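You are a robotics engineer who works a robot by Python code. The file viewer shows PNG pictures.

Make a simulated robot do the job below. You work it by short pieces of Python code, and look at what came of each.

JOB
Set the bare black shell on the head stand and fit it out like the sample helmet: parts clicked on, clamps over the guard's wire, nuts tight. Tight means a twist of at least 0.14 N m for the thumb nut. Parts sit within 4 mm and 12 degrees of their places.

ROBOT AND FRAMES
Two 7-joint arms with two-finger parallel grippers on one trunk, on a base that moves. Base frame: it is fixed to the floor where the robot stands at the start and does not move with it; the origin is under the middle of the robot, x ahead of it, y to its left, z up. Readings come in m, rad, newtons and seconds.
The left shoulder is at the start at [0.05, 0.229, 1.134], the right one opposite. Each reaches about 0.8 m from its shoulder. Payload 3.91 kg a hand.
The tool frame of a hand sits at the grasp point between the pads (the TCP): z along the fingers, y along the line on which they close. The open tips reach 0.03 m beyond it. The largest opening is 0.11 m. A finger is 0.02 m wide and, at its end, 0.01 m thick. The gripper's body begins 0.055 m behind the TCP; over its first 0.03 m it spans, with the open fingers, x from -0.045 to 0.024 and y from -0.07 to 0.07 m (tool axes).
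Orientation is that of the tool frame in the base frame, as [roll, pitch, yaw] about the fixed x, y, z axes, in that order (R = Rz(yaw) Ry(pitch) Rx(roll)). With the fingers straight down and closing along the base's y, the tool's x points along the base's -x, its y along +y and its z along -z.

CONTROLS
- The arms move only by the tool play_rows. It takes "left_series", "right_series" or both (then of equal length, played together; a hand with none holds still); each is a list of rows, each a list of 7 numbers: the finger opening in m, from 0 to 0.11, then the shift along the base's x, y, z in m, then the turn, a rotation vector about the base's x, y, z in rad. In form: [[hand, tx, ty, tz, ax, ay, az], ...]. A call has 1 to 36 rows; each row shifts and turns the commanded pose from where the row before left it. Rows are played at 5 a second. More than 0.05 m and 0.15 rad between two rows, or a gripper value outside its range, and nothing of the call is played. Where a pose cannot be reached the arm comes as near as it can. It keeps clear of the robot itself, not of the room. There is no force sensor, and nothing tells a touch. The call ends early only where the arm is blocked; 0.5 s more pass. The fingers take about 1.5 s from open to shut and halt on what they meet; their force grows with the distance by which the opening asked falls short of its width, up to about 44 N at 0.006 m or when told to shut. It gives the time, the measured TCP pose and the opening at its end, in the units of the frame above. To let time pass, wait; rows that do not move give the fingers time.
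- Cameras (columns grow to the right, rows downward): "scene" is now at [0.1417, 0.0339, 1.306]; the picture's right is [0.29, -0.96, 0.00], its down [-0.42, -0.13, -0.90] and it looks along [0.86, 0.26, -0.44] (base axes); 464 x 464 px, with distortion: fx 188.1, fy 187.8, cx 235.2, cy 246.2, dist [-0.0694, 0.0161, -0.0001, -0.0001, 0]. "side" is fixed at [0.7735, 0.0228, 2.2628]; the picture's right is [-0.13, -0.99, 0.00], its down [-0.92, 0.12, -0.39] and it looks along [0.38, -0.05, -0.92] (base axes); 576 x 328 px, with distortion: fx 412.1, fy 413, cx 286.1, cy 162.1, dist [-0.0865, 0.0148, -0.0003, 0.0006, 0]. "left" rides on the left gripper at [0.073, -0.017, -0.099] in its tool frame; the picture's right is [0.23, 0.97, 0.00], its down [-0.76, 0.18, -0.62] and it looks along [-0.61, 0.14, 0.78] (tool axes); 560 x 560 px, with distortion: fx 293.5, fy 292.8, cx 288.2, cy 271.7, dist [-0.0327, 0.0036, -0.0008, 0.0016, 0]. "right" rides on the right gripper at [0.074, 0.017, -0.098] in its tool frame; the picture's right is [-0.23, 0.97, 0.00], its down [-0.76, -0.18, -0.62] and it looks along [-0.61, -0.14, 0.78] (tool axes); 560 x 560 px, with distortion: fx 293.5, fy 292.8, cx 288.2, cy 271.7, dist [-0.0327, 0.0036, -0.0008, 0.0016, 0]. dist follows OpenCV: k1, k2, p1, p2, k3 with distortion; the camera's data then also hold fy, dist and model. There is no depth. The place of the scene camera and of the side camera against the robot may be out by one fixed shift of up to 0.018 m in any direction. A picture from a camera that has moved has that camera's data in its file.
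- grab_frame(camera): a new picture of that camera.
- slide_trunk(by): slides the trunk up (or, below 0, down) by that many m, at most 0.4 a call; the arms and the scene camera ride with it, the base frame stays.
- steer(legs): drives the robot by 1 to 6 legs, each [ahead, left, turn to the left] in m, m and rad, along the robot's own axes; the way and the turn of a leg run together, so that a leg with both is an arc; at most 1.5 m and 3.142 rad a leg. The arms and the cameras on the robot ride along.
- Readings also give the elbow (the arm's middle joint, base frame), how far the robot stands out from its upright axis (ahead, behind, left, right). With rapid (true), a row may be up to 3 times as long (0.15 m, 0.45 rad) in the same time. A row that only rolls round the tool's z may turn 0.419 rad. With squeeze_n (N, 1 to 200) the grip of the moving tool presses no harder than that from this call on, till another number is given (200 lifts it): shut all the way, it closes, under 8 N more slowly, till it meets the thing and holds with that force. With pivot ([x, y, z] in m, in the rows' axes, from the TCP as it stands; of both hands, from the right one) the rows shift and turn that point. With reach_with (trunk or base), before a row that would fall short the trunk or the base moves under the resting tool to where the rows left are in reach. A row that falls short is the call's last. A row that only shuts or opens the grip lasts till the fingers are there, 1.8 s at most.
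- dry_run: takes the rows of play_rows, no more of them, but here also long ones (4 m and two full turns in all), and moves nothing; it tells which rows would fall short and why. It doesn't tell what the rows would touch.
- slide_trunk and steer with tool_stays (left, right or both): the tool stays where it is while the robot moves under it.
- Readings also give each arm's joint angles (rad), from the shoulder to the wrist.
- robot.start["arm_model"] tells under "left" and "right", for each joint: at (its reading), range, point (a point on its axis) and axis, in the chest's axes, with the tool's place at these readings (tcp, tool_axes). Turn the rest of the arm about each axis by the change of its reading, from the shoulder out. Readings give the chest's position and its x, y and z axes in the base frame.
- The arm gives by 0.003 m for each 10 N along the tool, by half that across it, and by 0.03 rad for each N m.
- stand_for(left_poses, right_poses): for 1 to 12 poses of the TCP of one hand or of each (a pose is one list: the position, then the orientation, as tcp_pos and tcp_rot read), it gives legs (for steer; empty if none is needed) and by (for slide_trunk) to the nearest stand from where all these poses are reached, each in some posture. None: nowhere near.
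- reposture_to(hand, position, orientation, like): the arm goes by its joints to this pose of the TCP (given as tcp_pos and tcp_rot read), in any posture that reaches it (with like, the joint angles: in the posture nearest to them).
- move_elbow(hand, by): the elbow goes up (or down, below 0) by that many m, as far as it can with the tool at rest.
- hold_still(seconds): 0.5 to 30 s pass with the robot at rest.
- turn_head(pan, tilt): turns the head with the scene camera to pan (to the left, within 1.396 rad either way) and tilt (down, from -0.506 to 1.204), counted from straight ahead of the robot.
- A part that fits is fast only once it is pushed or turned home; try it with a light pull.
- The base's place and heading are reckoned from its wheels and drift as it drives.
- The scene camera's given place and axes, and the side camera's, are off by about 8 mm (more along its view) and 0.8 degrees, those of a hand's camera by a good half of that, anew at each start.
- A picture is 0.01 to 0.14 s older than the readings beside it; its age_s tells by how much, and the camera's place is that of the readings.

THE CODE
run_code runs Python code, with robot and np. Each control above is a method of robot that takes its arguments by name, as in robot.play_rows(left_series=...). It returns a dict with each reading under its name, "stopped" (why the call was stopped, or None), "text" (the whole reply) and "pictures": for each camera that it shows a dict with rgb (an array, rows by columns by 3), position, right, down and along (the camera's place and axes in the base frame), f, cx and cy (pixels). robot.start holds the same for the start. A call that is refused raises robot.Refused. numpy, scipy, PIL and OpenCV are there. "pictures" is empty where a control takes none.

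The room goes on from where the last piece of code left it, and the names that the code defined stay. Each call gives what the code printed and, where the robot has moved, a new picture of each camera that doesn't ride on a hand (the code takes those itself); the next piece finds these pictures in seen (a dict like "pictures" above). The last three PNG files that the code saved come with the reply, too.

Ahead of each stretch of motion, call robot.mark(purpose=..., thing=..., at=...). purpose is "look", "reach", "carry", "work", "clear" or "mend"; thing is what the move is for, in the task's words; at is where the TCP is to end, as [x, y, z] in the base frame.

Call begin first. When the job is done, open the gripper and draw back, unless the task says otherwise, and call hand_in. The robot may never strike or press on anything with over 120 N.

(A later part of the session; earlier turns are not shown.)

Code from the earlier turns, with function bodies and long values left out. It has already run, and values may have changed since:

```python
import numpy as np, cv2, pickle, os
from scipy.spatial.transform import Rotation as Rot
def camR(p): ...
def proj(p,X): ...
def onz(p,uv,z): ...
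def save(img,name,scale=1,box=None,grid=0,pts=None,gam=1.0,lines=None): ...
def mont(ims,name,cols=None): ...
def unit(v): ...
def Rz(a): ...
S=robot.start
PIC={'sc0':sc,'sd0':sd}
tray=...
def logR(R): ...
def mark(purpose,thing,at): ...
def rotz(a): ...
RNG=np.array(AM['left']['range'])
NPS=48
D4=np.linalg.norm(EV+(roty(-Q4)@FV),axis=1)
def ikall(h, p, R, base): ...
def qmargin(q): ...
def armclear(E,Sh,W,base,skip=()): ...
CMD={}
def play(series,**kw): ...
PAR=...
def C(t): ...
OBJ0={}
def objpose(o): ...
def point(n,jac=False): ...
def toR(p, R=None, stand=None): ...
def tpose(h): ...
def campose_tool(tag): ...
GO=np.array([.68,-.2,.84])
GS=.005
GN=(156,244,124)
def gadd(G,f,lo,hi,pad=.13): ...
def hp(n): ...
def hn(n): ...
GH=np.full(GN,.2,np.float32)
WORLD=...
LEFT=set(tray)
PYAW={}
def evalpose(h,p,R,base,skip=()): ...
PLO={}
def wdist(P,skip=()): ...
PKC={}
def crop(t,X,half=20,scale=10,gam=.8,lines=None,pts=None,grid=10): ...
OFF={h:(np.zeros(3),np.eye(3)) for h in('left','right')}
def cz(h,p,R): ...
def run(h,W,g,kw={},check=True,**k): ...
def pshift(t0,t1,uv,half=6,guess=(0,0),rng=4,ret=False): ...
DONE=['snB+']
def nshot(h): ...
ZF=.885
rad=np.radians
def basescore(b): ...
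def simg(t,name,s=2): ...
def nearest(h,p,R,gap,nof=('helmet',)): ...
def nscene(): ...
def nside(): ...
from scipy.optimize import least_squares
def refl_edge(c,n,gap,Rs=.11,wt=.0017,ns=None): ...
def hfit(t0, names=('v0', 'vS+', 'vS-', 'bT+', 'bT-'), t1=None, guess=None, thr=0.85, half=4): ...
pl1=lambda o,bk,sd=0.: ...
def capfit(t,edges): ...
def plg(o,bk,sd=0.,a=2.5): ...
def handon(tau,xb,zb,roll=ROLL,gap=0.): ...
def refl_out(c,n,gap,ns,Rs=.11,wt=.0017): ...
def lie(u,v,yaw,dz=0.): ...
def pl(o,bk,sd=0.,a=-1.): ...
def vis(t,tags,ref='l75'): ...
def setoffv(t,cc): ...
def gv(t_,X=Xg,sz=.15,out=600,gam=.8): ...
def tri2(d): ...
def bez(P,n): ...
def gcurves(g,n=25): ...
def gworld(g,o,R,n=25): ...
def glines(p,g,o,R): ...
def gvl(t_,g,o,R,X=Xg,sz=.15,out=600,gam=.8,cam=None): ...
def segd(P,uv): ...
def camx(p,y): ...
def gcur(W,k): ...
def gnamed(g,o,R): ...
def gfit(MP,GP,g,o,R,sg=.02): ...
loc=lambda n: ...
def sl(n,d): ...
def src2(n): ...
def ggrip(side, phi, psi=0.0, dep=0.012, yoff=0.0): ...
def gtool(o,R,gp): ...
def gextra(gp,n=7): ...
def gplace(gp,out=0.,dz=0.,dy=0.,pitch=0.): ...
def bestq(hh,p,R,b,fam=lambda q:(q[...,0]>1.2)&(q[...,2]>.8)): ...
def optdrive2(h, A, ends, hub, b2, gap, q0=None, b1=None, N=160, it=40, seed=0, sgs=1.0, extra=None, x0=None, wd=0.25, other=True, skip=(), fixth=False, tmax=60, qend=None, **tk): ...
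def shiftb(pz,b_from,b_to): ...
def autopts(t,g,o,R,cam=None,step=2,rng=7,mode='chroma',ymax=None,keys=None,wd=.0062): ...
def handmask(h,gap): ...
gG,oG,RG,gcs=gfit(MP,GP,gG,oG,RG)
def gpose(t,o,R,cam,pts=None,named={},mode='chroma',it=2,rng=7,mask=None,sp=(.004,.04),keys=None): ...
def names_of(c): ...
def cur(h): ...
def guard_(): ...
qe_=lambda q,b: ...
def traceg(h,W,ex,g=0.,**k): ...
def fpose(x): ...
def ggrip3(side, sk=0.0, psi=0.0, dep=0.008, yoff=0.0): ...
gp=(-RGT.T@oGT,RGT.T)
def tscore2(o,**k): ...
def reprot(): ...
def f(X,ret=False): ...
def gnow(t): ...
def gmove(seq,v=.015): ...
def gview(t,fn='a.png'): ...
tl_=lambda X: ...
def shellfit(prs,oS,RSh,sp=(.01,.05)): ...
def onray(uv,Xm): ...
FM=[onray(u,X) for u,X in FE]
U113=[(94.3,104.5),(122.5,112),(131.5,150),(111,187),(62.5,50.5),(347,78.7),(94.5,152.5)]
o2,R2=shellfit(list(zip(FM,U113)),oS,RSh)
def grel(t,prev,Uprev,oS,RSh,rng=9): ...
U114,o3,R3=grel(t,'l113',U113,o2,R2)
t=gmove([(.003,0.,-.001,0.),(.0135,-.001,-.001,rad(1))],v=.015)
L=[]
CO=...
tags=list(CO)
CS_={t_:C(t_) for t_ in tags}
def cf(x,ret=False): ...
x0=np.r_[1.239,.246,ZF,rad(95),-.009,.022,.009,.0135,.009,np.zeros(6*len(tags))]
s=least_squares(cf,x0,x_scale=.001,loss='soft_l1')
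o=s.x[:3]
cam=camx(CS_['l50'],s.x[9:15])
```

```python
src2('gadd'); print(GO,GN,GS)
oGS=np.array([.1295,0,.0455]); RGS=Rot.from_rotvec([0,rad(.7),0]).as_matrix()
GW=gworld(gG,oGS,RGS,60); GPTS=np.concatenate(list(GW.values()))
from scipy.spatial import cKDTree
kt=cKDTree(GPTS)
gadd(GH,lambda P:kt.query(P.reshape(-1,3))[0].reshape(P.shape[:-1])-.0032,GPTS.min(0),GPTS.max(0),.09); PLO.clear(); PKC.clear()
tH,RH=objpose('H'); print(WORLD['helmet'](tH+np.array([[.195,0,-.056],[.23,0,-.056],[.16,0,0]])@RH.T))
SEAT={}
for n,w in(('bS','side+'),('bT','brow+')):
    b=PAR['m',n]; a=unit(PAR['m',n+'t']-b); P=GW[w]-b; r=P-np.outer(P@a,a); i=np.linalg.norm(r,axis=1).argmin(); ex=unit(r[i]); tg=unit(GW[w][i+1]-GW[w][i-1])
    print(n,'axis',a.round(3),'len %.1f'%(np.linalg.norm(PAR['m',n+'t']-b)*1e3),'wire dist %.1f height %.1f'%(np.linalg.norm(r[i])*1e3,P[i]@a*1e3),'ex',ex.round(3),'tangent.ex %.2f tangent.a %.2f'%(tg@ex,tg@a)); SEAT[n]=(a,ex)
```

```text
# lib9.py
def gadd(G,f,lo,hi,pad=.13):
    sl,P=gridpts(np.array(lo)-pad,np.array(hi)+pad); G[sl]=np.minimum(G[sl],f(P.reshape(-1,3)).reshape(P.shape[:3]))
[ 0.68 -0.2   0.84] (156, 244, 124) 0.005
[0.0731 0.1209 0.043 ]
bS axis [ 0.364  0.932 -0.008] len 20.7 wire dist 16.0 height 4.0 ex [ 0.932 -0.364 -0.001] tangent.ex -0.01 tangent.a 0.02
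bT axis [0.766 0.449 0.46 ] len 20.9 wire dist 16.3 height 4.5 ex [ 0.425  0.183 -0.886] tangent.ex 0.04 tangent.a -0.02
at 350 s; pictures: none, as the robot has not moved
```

```python
t=nshot('left'); ts=nscene(); td=nside(); print(t,ts,td)
print(tpose('left')[0], gplace(gp,.0135,-.001,-.001,rad(1))[0], cz('left',*gplace(gp,.0135,-.001,-.001,rad(1)))[0], OFF['left'][0])
save(PIC[t]['rgb'],'a.png') if False else None
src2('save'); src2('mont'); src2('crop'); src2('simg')
from PIL import Image
Image.fromarray(PIC[t]['rgb']).resize((1120,1120)).save('a.png'); Image.fromarray(PIC[ts]['rgb']).resize((928,928)).save('b.png')
```

```text
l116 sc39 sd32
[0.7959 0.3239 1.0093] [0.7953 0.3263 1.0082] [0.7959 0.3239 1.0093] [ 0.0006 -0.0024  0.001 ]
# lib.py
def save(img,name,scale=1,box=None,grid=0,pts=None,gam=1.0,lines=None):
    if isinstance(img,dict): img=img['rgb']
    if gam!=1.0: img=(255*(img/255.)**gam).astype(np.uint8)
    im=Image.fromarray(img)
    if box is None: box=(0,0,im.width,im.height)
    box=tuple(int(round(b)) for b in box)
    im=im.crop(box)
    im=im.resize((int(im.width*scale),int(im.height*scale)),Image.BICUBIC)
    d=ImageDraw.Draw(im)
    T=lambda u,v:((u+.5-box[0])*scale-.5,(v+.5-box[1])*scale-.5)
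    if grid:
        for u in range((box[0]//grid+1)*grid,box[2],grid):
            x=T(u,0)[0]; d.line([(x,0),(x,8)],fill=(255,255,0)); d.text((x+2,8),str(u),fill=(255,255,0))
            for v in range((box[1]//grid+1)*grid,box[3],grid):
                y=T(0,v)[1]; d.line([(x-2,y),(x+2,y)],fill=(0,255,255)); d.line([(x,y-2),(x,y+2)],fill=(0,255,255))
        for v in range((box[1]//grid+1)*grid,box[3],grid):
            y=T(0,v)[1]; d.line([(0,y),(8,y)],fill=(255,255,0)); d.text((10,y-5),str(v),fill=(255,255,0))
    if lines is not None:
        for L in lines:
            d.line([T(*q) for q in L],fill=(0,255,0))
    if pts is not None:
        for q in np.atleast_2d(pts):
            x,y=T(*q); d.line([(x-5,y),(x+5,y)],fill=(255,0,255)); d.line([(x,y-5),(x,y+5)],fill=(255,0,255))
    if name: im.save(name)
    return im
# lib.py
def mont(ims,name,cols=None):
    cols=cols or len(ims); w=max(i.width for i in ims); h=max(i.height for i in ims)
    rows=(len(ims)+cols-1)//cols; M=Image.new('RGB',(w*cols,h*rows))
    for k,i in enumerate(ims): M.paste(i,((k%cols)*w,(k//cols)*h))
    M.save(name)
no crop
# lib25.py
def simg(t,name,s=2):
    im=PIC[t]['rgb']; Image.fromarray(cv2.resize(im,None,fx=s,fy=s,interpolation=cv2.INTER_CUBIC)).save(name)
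at 350 s; pictures: a.png, b.png
```

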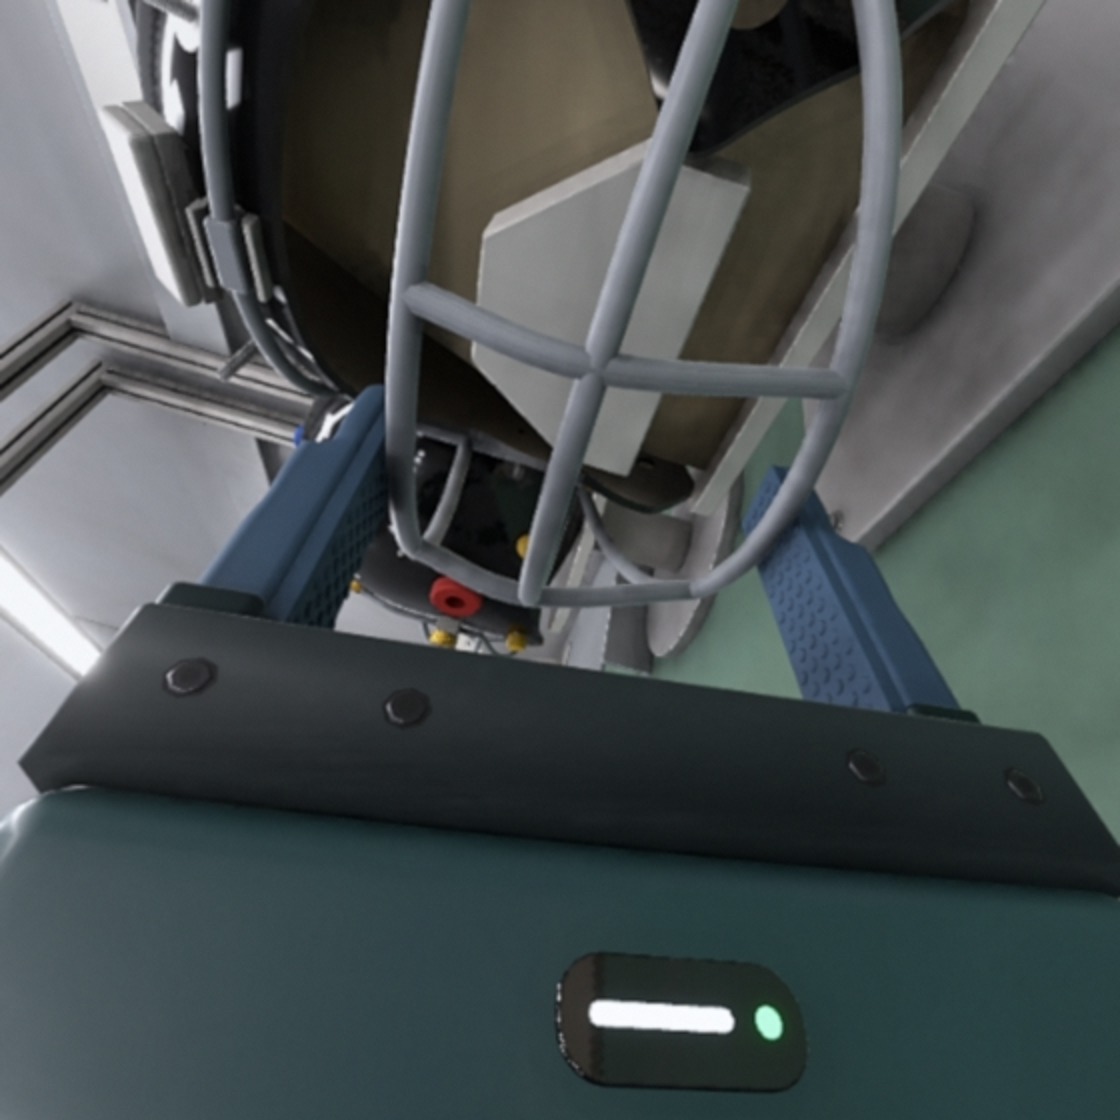

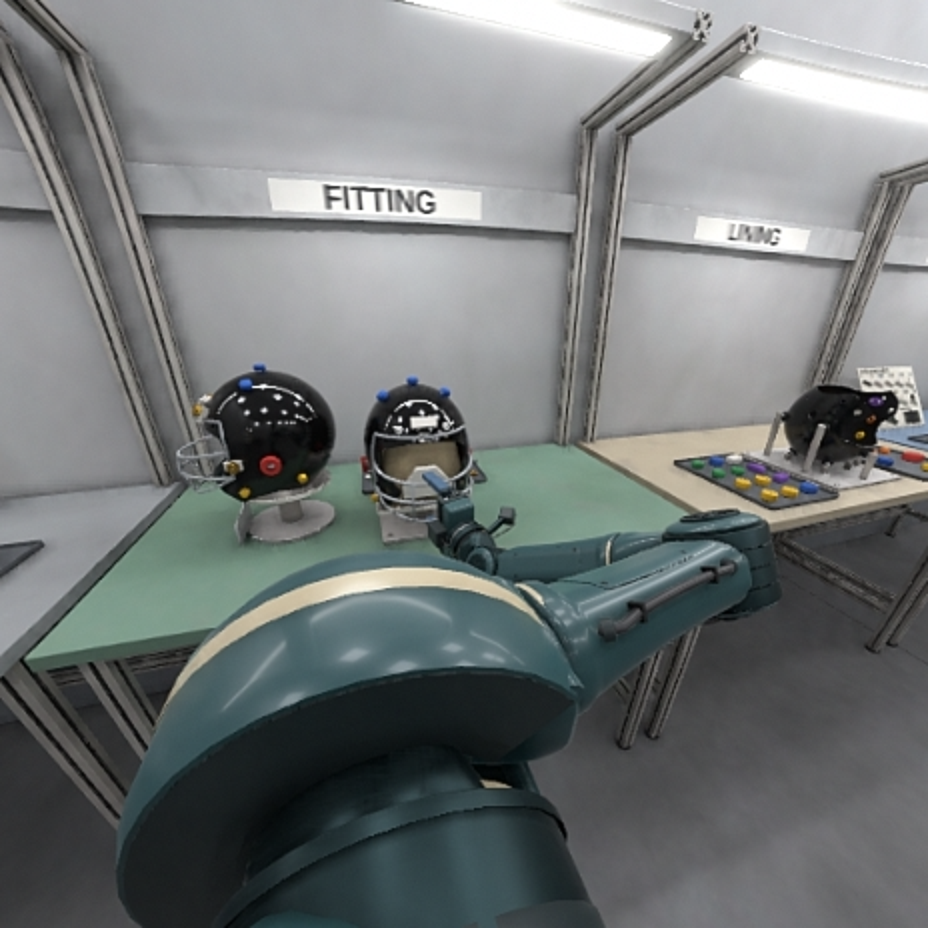

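```python
h='left'
a=cz(h,*gplace(gp,.005,-.001,-.001,rad(.5)))
b=cz(h,*gplace(gp,.005,-.001,-.001,rad(.5))); bk=(b[0]-b[1][:,2]*.06,b[1])
print(tpose(h)[0],a[0],bk[0], b[1][:,2])
print(robot.dry_run(left_series=[[.089,*(toR(bk[0])-CMD[h][0]),0,0,0]])['text'][:600])
print(GPTS.shape, list(WORLD))
```

```text
[0.7959 0.3239 1.0093] [0.8034 0.3239 1.0098] [0.746  0.3081 1.0028] [0.9574 0.2639 0.1172]
every row is in reach
(724, 3) ['table', 'wall', 'post', 'sample', 'helmet']
at 350 s; pictures: scene, side
```

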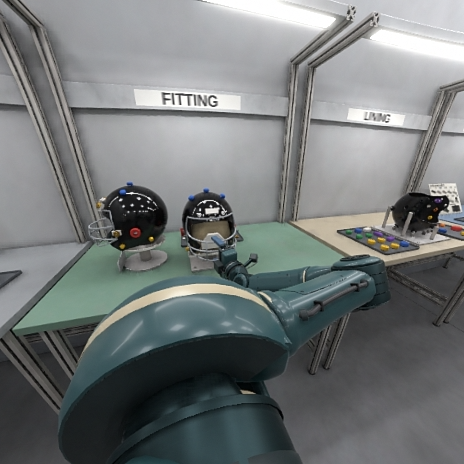

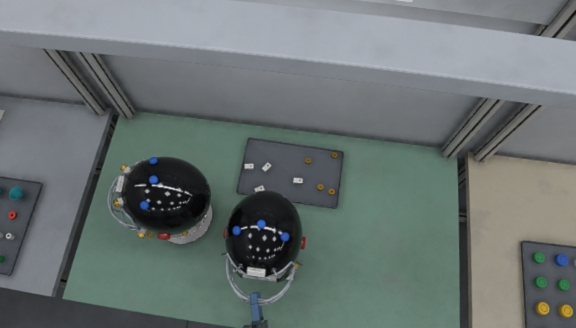

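```python
mark('clear','face guard',toR(bk[0]))
run(h,[tpose(h),a],0.,v=.02)
play({h:[[.108,0,0,0,0,0,0]]},squeeze_n=200)
run(h,[tpose(h),bk],.108,v=.08)
t=nshot(h); print(t); simg(t,'a.png')
hfit('sd15')
```

```text
left at [0.7998 0.3429 1.0088] meas-cmd mm [-1.  -1.7 -1. ] deg [0.08 0.25 0.12] gap 0.0891 q [ 1.53  0.16  2.08  1.91  1.24 -0.66 -1.04] elb [0.39 0.16 1.12] cz 1.1468
Traceback (most recent call last):
  File "code395", line 4, in <module>
    run(h,[tpose(h),bk],.108,v=.08)
    ~~~^^^^^^^^^^^^^^^^^^^^^^^^^^^^
  File "code36", line 7, in play
    r=_play(series,**kw)
Refused: row 1 steps farther than a row can; nothing moved
at 352 s; pictures: scene, side
```

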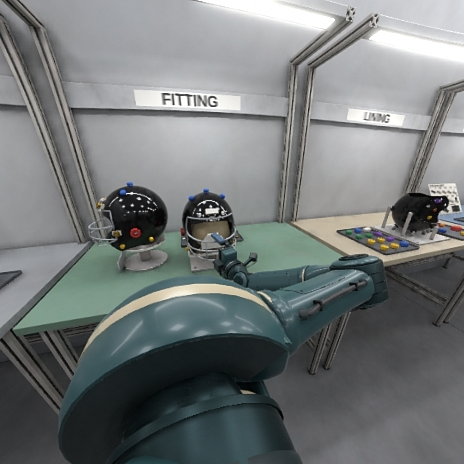

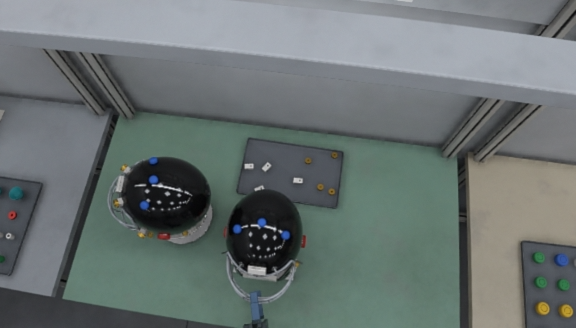

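```python
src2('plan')
run(h,[tpose(h),bk],.108,v=.025)
t=nshot(h); print(t); simg(t,'a.png')
hfit('sd15')
```

```text
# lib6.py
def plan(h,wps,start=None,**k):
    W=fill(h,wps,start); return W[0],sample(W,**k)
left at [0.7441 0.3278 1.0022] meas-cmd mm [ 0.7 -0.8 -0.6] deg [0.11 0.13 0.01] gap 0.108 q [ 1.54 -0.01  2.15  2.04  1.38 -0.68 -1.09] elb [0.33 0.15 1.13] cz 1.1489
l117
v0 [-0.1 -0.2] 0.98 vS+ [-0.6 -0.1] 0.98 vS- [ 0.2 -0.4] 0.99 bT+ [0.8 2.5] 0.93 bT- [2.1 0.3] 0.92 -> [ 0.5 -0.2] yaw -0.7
at 353 s; pictures: scene, side, a.png
```

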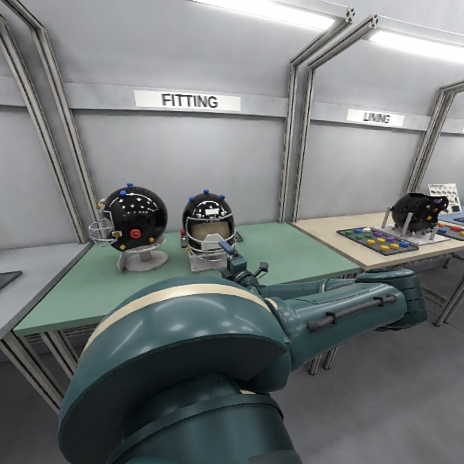

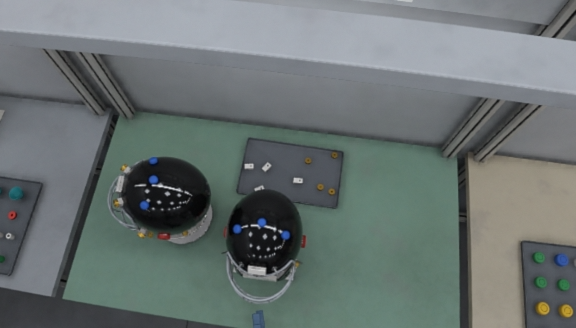

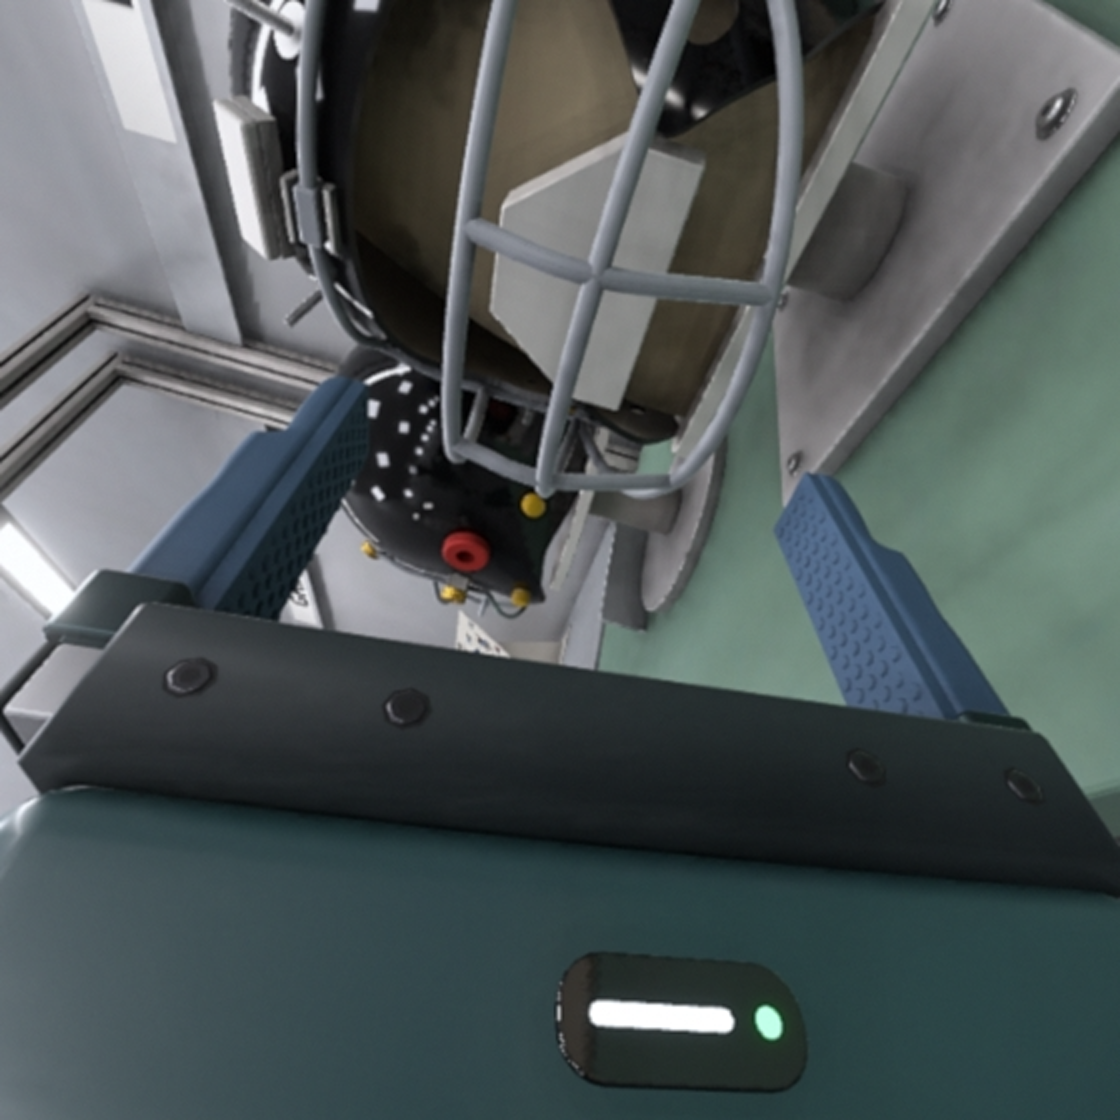

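```python
f=WORLD['helmet']; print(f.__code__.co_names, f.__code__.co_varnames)
tH,RH=objpose('H'); print(tH,RH.round(3))
from scipy.spatial import cKDTree
GB=tH+GPTS@RH.T; print(GB.min(0),GB.max(0))
print(f(GB[::100]).round(3))
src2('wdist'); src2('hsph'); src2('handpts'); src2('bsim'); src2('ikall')
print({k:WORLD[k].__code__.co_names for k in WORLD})
```

```text
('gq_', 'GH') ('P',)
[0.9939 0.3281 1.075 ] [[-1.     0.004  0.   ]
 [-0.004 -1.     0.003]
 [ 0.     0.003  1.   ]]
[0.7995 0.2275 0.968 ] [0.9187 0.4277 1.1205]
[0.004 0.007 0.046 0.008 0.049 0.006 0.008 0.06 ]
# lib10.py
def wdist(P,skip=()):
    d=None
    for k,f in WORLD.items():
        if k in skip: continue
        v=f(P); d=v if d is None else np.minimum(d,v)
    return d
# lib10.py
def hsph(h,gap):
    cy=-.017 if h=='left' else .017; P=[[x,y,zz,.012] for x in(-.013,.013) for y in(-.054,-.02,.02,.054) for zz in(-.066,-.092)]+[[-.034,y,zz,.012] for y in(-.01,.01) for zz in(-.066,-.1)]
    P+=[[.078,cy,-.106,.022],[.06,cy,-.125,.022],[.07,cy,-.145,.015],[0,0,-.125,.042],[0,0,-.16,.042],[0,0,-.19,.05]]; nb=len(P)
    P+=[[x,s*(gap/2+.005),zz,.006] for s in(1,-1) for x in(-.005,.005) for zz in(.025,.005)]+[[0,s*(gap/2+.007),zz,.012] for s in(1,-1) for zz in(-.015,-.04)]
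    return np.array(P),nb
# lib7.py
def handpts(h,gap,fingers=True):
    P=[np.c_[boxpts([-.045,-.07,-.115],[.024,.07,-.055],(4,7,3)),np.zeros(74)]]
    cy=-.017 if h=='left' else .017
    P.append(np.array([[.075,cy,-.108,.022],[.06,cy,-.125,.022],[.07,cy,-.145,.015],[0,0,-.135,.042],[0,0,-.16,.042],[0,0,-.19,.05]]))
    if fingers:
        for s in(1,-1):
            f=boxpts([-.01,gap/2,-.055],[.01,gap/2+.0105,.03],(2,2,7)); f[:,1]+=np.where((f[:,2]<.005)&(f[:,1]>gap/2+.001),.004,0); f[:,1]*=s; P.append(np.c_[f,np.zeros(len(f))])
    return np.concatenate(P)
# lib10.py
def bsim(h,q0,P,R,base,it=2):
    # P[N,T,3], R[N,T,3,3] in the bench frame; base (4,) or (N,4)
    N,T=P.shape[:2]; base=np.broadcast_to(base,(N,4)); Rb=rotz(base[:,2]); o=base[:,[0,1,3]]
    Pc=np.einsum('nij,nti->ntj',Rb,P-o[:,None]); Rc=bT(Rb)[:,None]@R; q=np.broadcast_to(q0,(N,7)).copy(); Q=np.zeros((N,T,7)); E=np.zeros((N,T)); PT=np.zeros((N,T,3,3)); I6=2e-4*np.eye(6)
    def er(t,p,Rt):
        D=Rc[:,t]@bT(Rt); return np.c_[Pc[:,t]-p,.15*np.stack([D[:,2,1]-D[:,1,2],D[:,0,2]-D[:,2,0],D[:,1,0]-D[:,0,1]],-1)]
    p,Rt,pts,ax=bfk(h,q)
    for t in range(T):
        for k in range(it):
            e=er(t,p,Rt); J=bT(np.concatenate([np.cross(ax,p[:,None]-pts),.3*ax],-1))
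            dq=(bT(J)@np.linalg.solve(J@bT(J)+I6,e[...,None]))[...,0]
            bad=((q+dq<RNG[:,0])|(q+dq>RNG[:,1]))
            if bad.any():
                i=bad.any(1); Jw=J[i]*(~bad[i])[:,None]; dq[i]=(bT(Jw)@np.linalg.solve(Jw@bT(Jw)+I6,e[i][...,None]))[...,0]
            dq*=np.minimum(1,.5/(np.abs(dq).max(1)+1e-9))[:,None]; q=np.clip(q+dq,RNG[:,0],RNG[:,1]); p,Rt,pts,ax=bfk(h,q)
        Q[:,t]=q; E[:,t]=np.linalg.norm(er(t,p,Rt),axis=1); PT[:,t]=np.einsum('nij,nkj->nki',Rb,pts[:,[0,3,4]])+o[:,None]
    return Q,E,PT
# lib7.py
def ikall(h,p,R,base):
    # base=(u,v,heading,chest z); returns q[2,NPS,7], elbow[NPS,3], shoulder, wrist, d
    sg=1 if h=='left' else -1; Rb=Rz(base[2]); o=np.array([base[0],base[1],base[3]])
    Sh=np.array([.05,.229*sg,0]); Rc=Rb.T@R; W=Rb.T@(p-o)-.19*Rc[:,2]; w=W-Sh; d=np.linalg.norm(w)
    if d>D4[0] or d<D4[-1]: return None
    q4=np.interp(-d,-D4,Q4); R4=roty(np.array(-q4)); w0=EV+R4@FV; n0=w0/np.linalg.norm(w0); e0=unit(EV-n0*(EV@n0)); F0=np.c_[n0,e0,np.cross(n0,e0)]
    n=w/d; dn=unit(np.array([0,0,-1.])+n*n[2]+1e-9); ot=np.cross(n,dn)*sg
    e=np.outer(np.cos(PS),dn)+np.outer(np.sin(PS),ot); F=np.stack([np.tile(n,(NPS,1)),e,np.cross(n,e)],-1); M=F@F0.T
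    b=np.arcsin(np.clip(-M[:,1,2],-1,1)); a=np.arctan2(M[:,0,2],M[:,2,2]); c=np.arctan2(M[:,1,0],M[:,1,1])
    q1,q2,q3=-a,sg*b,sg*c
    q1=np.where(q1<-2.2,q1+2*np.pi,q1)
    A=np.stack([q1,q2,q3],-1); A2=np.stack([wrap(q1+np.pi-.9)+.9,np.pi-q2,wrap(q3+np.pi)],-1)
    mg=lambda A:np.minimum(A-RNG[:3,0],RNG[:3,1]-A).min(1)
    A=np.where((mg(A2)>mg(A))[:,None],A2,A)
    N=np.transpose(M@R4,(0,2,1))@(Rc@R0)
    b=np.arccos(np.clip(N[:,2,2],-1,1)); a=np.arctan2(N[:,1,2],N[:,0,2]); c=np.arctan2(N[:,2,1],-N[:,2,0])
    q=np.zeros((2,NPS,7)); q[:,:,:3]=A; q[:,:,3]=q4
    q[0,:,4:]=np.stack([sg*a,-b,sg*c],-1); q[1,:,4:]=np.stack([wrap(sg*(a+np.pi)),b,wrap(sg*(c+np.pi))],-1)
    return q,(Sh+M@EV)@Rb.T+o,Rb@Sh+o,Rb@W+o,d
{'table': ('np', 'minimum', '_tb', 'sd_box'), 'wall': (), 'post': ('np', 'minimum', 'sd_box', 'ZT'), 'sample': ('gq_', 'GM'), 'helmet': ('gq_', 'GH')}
at 353 s; pictures: none, as the robot has not moved
```

```python
KT=cKDTree(GB)
GH0=GH.copy()
gadd(GH,lambda P:KT.query(P)[0]-.004,GB.min(0),GB.max(0),.13); PLO.clear(); PKC.clear()
print(WORLD['helmet'](GB[::100]).round(3))
print(SEAT)
print(RNG)
for n in ['bT+','bT-','bS+','bS-']: print(n,hp(n).round(4),hn(n).round(3))
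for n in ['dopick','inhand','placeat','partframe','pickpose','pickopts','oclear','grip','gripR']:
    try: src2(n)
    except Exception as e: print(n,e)
```

```text
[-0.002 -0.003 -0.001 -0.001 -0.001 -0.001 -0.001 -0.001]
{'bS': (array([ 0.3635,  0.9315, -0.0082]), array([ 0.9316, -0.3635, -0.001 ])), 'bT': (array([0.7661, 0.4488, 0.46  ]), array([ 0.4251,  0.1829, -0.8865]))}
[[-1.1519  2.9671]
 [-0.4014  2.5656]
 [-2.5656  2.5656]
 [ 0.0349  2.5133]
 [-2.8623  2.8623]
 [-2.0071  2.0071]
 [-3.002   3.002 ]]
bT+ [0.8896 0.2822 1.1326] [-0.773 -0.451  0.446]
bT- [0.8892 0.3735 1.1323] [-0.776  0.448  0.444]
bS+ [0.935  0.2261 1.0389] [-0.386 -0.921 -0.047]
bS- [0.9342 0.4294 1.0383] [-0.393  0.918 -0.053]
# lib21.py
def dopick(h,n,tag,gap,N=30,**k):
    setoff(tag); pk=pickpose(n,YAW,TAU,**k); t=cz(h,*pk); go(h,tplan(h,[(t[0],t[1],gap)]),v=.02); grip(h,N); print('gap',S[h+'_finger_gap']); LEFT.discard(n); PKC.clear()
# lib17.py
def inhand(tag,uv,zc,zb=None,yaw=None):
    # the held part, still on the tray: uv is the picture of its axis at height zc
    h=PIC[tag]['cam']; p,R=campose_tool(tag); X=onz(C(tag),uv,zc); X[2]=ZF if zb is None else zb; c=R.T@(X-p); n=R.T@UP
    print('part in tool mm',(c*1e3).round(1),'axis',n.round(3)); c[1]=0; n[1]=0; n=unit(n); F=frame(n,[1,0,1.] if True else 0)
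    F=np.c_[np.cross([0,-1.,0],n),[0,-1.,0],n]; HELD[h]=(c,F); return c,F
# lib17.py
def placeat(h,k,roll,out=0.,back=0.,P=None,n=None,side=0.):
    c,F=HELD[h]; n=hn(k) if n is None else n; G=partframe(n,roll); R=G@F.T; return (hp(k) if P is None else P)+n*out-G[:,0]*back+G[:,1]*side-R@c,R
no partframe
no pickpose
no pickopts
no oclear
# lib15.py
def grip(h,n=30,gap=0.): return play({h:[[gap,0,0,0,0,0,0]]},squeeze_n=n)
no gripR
at 353 s; pictures: none, as the robot has not moved
```

```python
print(list(OBJ0)[:6], [k for k in PAR if k[0] not in('pic','dr','obj')])
def bestviews(X,n=8,nrm=None):
    out=[]
    for t,p in PIC.items():
        if not isinstance(t,str) or t.startswith('_') or p.get('cam') not in('left','right'): continue
        try: c=C(t)
        except Exception: continue
        v=(X-c['position'])@camR(c)
        if v[2]<.03: continue
        uv=proj(c,X)
        if 15<uv[0]<545 and 15<uv[1]<295+(uv[0]-70)*.145*(1 if p['cam']=='left' else 0) and np.hypot(v[0],v[1])<1.3*v[2]:
            if nrm is None or unit(c['position']-X)@nrm>-.1: out.append((round(float(np.linalg.norm(v)),3),t))
    return sorted(out)[:n]
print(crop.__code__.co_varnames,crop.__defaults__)
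for n in ['bS+','bS-','bT+','bT-']:
    try: X=point('M:'+n); print(n,X.round(3),bestviews(X))
    except Exception as e: print(n,repr(e))
for n in ['C1','C2','C3','C4','N1','N2','N3','N4']: print(n,PAR['p',n].round(4),bestviews(PAR['p',n],5))
```

```text
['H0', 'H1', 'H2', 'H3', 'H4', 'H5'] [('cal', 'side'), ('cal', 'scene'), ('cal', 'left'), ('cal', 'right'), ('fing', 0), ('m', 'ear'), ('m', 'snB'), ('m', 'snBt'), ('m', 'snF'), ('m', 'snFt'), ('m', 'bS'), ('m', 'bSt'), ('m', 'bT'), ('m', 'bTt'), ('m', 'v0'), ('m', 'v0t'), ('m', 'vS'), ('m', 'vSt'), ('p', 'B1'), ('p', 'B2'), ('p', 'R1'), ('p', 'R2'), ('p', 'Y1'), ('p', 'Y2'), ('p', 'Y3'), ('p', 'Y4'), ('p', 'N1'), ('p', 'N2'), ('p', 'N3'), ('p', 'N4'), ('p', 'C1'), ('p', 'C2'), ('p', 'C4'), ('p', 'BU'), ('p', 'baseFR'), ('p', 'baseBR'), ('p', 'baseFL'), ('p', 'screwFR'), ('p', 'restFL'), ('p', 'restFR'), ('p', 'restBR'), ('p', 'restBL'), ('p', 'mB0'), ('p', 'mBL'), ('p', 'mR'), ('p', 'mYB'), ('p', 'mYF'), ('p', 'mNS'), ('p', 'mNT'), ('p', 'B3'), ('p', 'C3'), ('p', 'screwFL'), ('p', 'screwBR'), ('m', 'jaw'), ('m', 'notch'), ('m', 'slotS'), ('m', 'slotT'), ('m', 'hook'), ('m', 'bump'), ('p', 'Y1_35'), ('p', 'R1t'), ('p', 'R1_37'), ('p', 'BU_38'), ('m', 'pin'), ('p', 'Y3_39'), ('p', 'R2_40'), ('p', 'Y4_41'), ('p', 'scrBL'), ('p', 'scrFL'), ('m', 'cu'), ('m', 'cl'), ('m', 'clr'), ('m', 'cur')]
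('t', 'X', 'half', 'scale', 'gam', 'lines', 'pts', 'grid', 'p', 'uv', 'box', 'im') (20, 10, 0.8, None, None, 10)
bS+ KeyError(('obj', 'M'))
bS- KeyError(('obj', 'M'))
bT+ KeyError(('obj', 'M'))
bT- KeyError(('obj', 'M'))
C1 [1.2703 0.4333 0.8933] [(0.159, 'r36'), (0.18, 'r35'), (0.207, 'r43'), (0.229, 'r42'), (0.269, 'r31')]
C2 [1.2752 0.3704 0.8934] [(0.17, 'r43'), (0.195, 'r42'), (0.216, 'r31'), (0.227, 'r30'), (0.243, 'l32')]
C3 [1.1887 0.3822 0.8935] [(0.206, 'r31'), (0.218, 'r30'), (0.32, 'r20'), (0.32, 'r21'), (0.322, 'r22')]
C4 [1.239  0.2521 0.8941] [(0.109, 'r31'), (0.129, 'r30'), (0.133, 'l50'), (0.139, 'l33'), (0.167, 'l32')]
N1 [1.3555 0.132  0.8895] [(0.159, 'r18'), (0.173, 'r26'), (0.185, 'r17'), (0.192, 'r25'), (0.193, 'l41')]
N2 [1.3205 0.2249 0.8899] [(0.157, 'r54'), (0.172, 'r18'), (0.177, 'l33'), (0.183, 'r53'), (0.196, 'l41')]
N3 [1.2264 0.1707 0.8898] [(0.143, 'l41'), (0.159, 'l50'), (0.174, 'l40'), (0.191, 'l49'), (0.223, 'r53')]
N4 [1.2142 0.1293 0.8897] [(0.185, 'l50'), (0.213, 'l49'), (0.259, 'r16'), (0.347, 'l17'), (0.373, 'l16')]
at 353 s; pictures: none, as the robot has not moved
```

```python
ims=[]
for n in ['mNS','mNT']:
    X=PAR['p',n]; v=bestviews(X,6); print(n,X.round(3),v)
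    for d,t in v[:4]:
        hf=int(.03*293/d); ims.append(crop(t,X,hf,400/(2*hf),.8,grid=0))
mont(ims,'a.png',4)
ims=[]
for n,t in [('C4','r31'),('C4','r30'),('C4','l50'),('C4','l33'),('N3','l41'),('N2','r54'),('N1','r18'),('C1','r36')]:
    X=PAR['p',n]; d=np.linalg.norm(C(t)['position']-X); hf=int(.025*293/d); ims.append(crop(t,X,hf,400/(2*hf),.8,grid=0))
mont(ims,'b.png',4)
```

```text
mNS [0.941 0.688 1.073] [(0.365, 'l27'), (0.366, 'l28'), (0.42, 'l29'), (0.513, 'l115'), (0.513, 'l116'), (0.515, 'l112')]
mNT [1.    0.744 1.175] [(0.451, 'l26'), (0.463, 'l27'), (0.465, 'l28'), (0.519, 'l29'), (0.597, 'l114'), (0.602, 'l113')]
at 353 s; pictures: a.png, b.png
```

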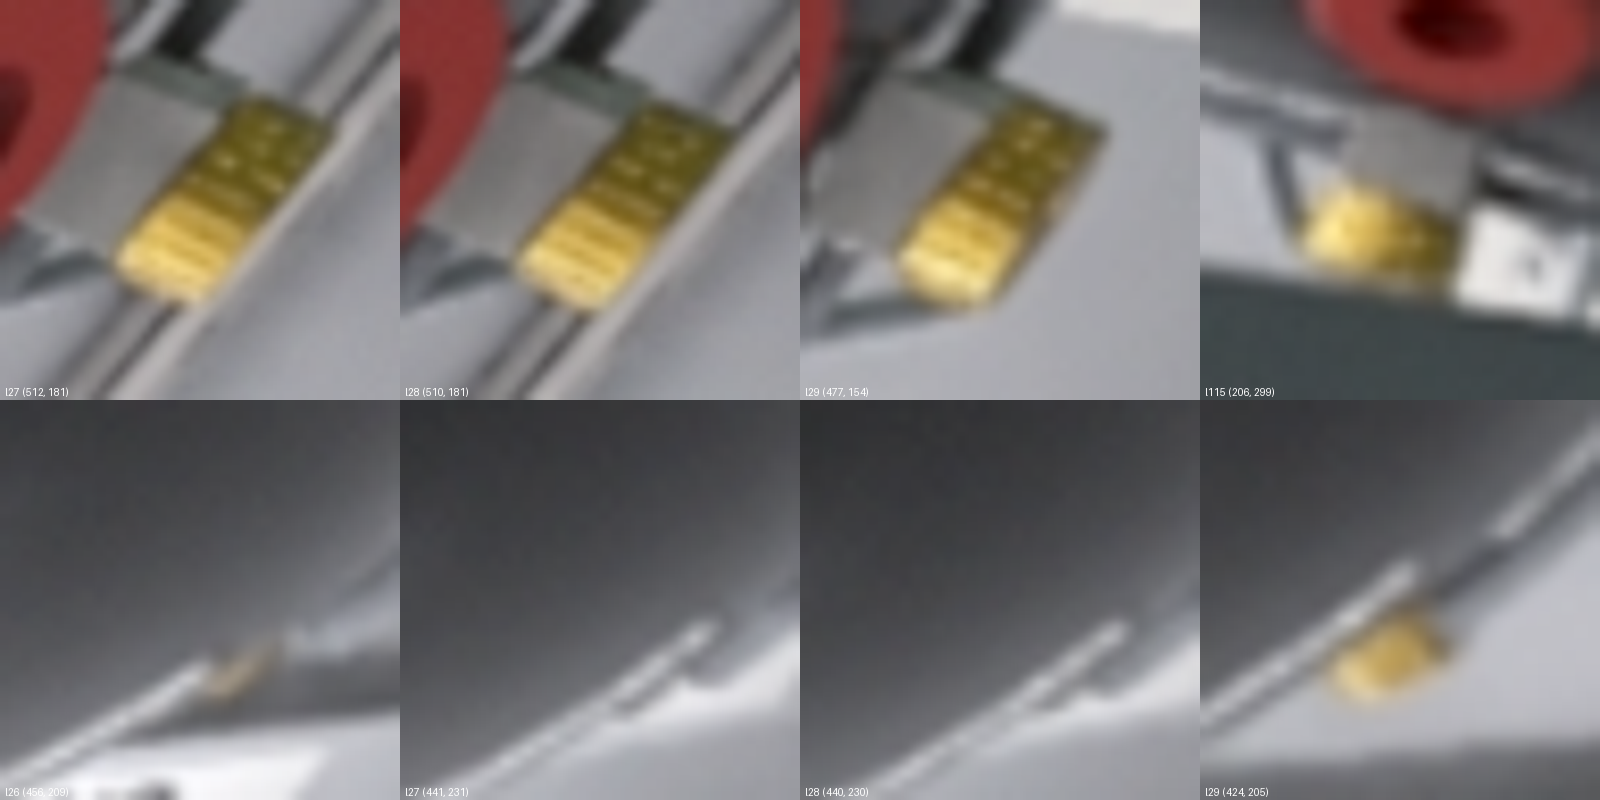

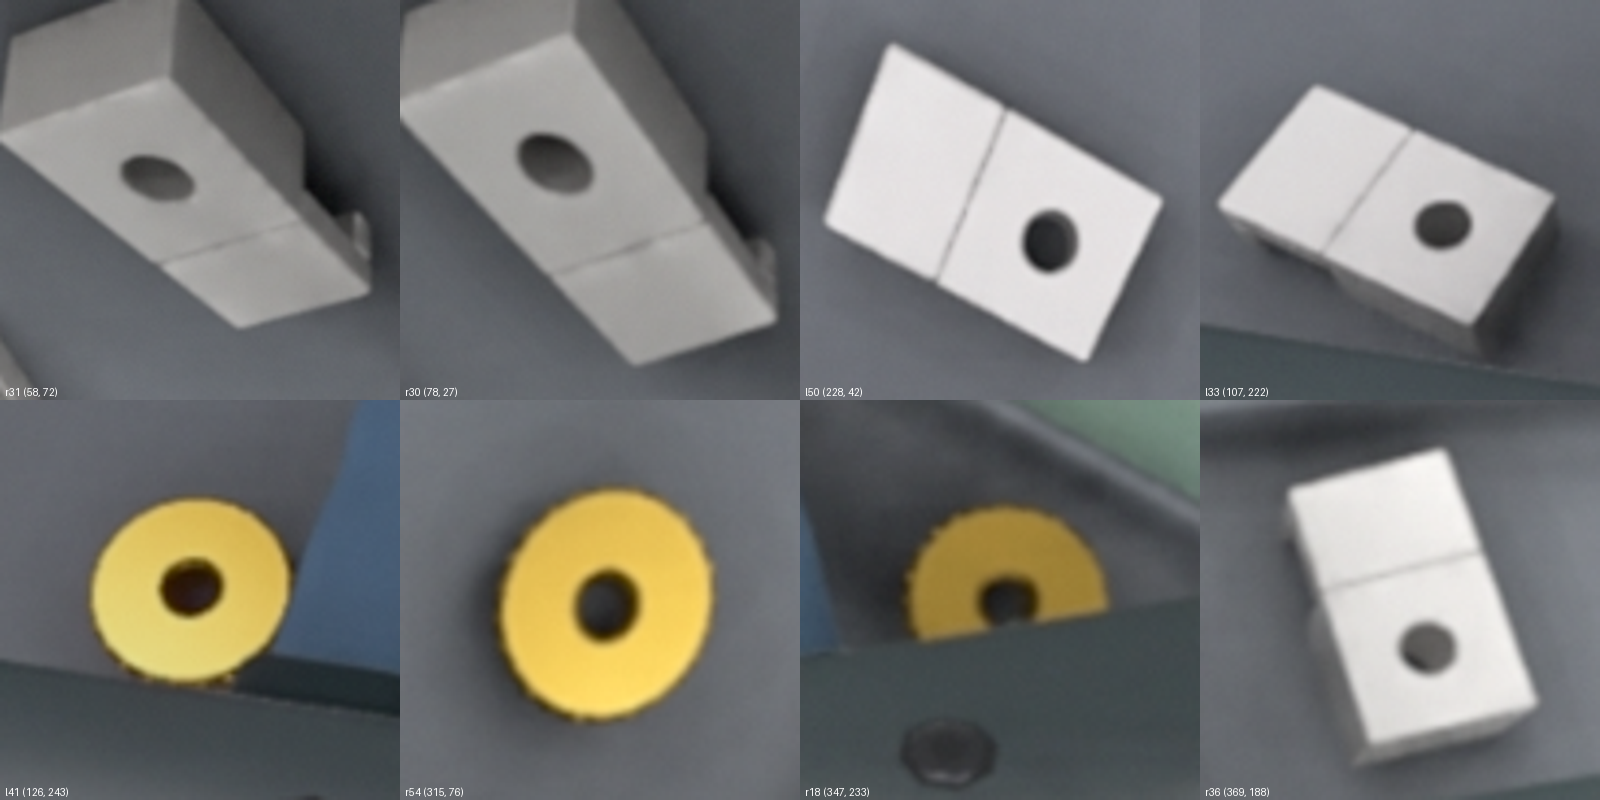

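```python
L28='''
def seat(k):
    t,R=objpose('H'); m=np.array([1,1 if k[-1]=='+' else -1,1]); a,e=SEAT[k[:2]]; z=R@(a*m); x=R@(e*m); x=unit(x-z*(x@z)); return hp(k),np.c_[x,np.cross(z,x),z]
def cgrip(phi,tau=0.,hz=.003):
    # tool pose in the clamp's frame; phi 0: camera on the hole side; tau>0: hand leans toward its camera side
    R=Rz(phi)@np.diag([-1.,1,-1])@Rot.from_rotvec([0,-tau,0]).as_matrix()
    tip=np.array([-.002 if abs(np.sin(phi))<.5 else .0067,0,hz+.01*abs(np.sin(tau))])
    return tip-R[:,2]*.03,R
def cpose(n):
    y=PYAW[n]+np.pi if abs(PYAW[n])<4 else rad(PYAW[n]+180); R=Rz(y); return np.r_[PAR['p',n][:2],ZF]-R[:,0]*.0067,R
def ontool(o,R,g,out=0.): return o+R[:,2]*out+R@g[0],R@g[1]
'''
open('lib28.py','w').write(L28); exec(L28); print(PYAW,D4[0],D4[-1],NPS)
print(cgrip(0,rad(15))[1].round(2),cgrip(0,rad(15))[0])
for k in ['bT+','bT-','bS+','bS-']:
    o,R=seat(k); print(k,R.round(2).T.tolist())
    for phi in(0,90,180,270):
        for tau in(0,):
            g=cgrip(rad(phi),rad(tau)); gap=.026 if phi%180==0 else .04
            c={}
            for out in(0,.02,.04,.06):
                for k_,v in nearest('left' if k[-1]=='-' else 'right',*ontool(o,R,g,out),gap,('helmet',)).items(): c[k_]=min(c.get(k_,(99,)),v)
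            print('  ',phi,tau,'cam dir',(R@g[1])[:,0].round(2),c)
for n in ['C1','C2','C3','C4']:
    o,R=cpose(n); print(n,o.round(4))
    for phi in(0,90,180,270):
        g=cgrip(rad(phi)); c={}
        for out in(0,.05,.1):
            for k_,v in nearest('left',*ontool(o,R,g,out),.03 if phi%180==0 else .045,('table',)).items(): c[k_]=min(c.get(k_,(99,)),v)
        print('  ',phi,'cam dir',(R@g[1])[:,0].round(2),c)
```

```text
{'C1': np.float64(-1.4113951253172081), 'C2': np.float64(-0.6345396324091803), 'C3': np.float64(-1.0096797986322719), 'C4': np.float64(-1.4894872422895689), 'BU': np.float64(-2.0791307965341925)} 0.6113104189057321 0.17289854937548116 48
[[-0.97  0.    0.26]
 [ 0.    1.    0.  ]
 [-0.26  0.   -0.97]] [-0.0098  0.      0.0346]
bT+ [[-0.42, -0.19, -0.89], [0.49, -0.87, -0.05], [-0.76, -0.45, 0.46]]
   0 0 cam dir [0.42 0.19 0.89] {}
   90 0 cam dir [-0.49  0.87  0.05] {}
   180 0 cam dir [-0.42 -0.19 -0.89] {}
   270 0 cam dir [ 0.49 -0.87 -0.05] {}
bT- [[-0.43, 0.18, -0.89], [-0.48, -0.88, 0.05], [-0.77, 0.45, 0.46]]
   0 0 cam dir [ 0.43 -0.18  0.89] {}
   90 0 cam dir [ 0.48  0.88 -0.05] {}
   180 0 cam dir [-0.43  0.18 -0.89] {}
   270 0 cam dir [-0.48 -0.88  0.05] {}
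bS+ [[-0.93, 0.36, -0.0], [0.0, 0.0, -1.0], [-0.36, -0.93, -0.01]]
   0 0 cam dir [ 0.93 -0.36  0.  ] {}
   90 0 cam dir [-0. -0.  1.] {}
   180 0 cam dir [-0.93  0.36 -0.  ] {}
   270 0 cam dir [ 0.  0. -1.] {}
bS- [[-0.93, -0.37, 0.0], [-0.0, 0.01, 1.0], [-0.37, 0.93, -0.01]]
   0 0 cam dir [ 0.93  0.37 -0.  ] {'sample': (-9.8, [81, -17, -108])}
   90 0 cam dir [ 0.   -0.01 -1.  ] {'sample': (13.2, [-24, 61, -102])}
   180 0 cam dir [-0.93 -0.37  0.  ] {'sample': (21.8, [-45, -22, -97])}
   270 0 cam dir [-0.    0.01  1.  ] {'sample': (13.2, [24, -61, -102])}
C1 [1.2714 0.4266 0.885 ]
   0 cam dir [ 0.16 -0.99  0.  ] {}
   90 cam dir [0.99 0.16 0.  ] {}
   180 cam dir [-0.16  0.99  0.  ] {}
   270 cam dir [-0.99 -0.16  0.  ] {}
C2 [1.2806 0.3664 0.885 ]
   0 cam dir [ 0.81 -0.59  0.  ] {}
   90 cam dir [0.59 0.81 0.  ] {}
   180 cam dir [-0.81  0.59  0.  ] {}
   270 cam dir [-0.59 -0.81  0.  ] {}
C3 [1.1923 0.3765 0.885 ]
   0 cam dir [ 0.53 -0.85  0.  ] {'helmet': (9.1, [-24, 61, -55])}
   90 cam dir [0.85 0.53 0.  ] {'helmet': (23.5, [-45, -22, -57])}
   180 cam dir [-0.53  0.85  0.  ] {'helmet': (9.1, [24, -61, -55])}
   270 cam dir [-0.85 -0.53  0.  ] {'helmet': (-17.4, [81, -17, -108])}
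C4 [1.2395 0.2454 0.885 ]
   0 cam dir [ 0.08 -1.    0.  ] {}
   90 cam dir [1.   0.08 0.  ] {}
   180 cam dir [-0.08  1.    0.  ] {}
   270 cam dir [-1.   -0.08  0.  ] {}
at 353 s; pictures: none, as the robot has not moved
```

```python
L28+='''
def shclear(b):
    b=np.atleast_2d(b); P=np.array([[.05,.229,0,.095],[.05,-.229,0,.095],[.05,.14,0,.1],[.05,-.14,0,.1],[.03,0,-.05,.12],[.03,0,-.2,.11]])
    X=np.einsum('nij,kj->nki',rotz(b[:,2]),P[:,:3])+b[:,None,[0,1,3]]; return (wdist(X)-P[:,3]).min(1)
def sq(h,pz,b):
    r=evalpose(h,pz[0],pz[1],b); return -1 if r is None else float(r[0].max())
def sqfree(h,pz,b):
    # the roll about the tool is free
    r=ikall(h,pz[0],pz[1],b)
    if r is None: return -1
    q,E,Sh,W,d=r; m=qmargin(q)[...,:6]; c,s=armclear(E,Sh,W,b,()); return float(np.minimum(m.min(-1),np.minimum(c*10,s*10+.15)[None]).max())
'''
exec(L28); open('lib28.py','w').write(L28)
import time
t0=time.time(); b=np.array([.5,.47,-1.33,1.268]); pz=ontool(*cpose('C4'),cgrip(0))
for i in range(100): sq('left',pz,b)
print((time.time()-t0)/100, shclear(b))
# stands: shoulder-based grid
rng=np.random.default_rng(0)
def stands(h,n):
    th=rng.uniform(-1.9,1.9,n*8); b=np.c_[rng.uniform(0,.62,n*8),rng.uniform(-.5,1.1,n*8),th,rng.uniform(.95,1.28,n*8)]
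    b=b[(basescore(b)>.5)&(shclear(b)>.02)]; return b
BB=stands('left',20000); print(len(BB))
def shpos(h,b): return np.einsum('nij,j->ni',rotz(b[:,2]),np.array([.05,.229 if h=='left' else -.229,0]))+b[:,[0,1,3]]
for hh in('left','right'):
    Sh=shpos(hh,BB)
    for n in ['C1','C2','C3','C4','N1','N2','N3','N4']:
        W=np.r_[PAR['p',n][:2],ZF+.223]; d=np.linalg.norm(Sh-W,axis=1); print(hh,n,(d<.6).sum(),'%.3f'%d.min(),BB[d.argmin()].round(2))
```

```text
0.0022028589248657224 [0.08]
129277
left C1 865 0.516 [ 0.54  0.55 -1.55  1.01]
left C2 739 0.528 [ 0.54  0.47 -1.79  1.17]
left C3 4167 0.443 [ 0.54  0.47 -1.79  1.17]
left C4 1864 0.480 [ 0.53  0.29 -1.58  1.17]
left N1 3 0.595 [ 0.53  0.18 -1.53  1.11]
left N2 115 0.561 [ 0.53  0.29 -1.58  1.17]
left N3 2210 0.466 [ 0.53  0.18 -1.53  1.11]
left N4 2623 0.453 [ 0.53  0.18 -1.53  1.11]
right C1 808 0.515 [0.54 0.33 1.65 1.17]
right C2 703 0.520 [0.54 0.33 1.65 1.17]
right C3 3905 0.433 [0.54 0.33 1.65 1.17]
right C4 1784 0.478 [0.54 0.13 1.61 1.13]
right N1 7 0.592 [0.54 0.04 1.55 1.11]
right N2 107 0.556 [0.54 0.13 1.61 1.13]
right N3 2270 0.461 [0.54 0.13 1.61 1.13]
right N4 2791 0.451 [0.54 0.04 1.55 1.11]
at 353 s; pictures: none, as the robot has not moved
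```

```python
t0=time.time(); RES={}
for hh in('left','right'):
    Sh=shpos(hh,BB); m=np.min([np.linalg.norm(Sh-np.r_[PAR['p',n][:2],ZF+.223],axis=1) for n in['C1','C2','C3','C4','N3','N4']],0)<.585
    B_=BB[m]; B_=B_[rng.permutation(len(B_))[:700]]
    for k in['bT+','bT-','bS+','bS-']:
        pz=ontool(*seat(k),cgrip(0),.02); s=np.array([sqfree(hh,pz,b) for b in B_]); RES[hh,k]=(B_,s); j=np.argsort(-s)[:3]
        print(hh,k,(s>.2).sum(),[(round(s[i],2),B_[i].round(2).tolist()) for i in j])
print(time.time()-t0)
```

```text
left bT+ 51 [(np.float64(0.4), [0.42, 0.5, -1.73, 1.02]), (np.float64(0.38), [0.44, 0.58, -1.85, 1.09]), (np.float64(0.37), [0.44, 0.6, -1.83, 0.97])]
left bT- 55 [(np.float64(0.47), [0.55, 0.05, -0.17, 0.98]), (np.float64(0.37), [0.54, -0.05, -0.36, 1.22]), (np.float64(0.37), [0.5, 0.08, -0.49, 1.0])]
left bS+ 91 [(np.float64(0.55), [0.4, 0.49, -1.86, 1.1]), (np.float64(0.51), [0.43, 0.42, -1.85, 1.09]), (np.float64(0.49), [0.42, 0.52, -1.84, 1.17])]
left bS- 145 [(np.float64(0.43), [0.56, 0.06, -0.16, 1.17]), (np.float64(0.43), [0.55, 0.13, -0.24, 1.19]), (np.float64(0.43), [0.47, 0.25, -0.59, 1.16])]
right bT+ 82 [(np.float64(0.39), [0.52, 0.65, 0.32, 1.01]), (np.float64(0.38), [0.5, 0.7, 0.53, 1.26]), (np.float64(0.38), [0.51, 0.66, 0.33, 1.03])]
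right bT- 51 [(np.float64(0.41), [0.45, 0.1, 1.88, 0.98]), (np.float64(0.36), [0.44, 0.19, 1.75, 1.0]), (np.float64(0.34), [0.4, 0.25, 1.49, 1.0])]
right bS+ 153 [(np.float64(0.66), [0.55, 0.53, 0.1, 1.15]), (np.float64(0.62), [0.55, 0.61, 0.05, 1.03]), (np.float64(0.6), [0.54, 0.54, 0.19, 1.16])]
right bS- 73 [(np.float64(0.43), [0.39, 0.31, 1.74, 1.13]), (np.float64(0.43), [0.43, 0.12, 1.87, 1.11]), (np.float64(0.43), [0.44, 0.29, 1.83, 1.14])]
9.200311422348022
at 353 s; pictures: none, as the robot has not moved
```

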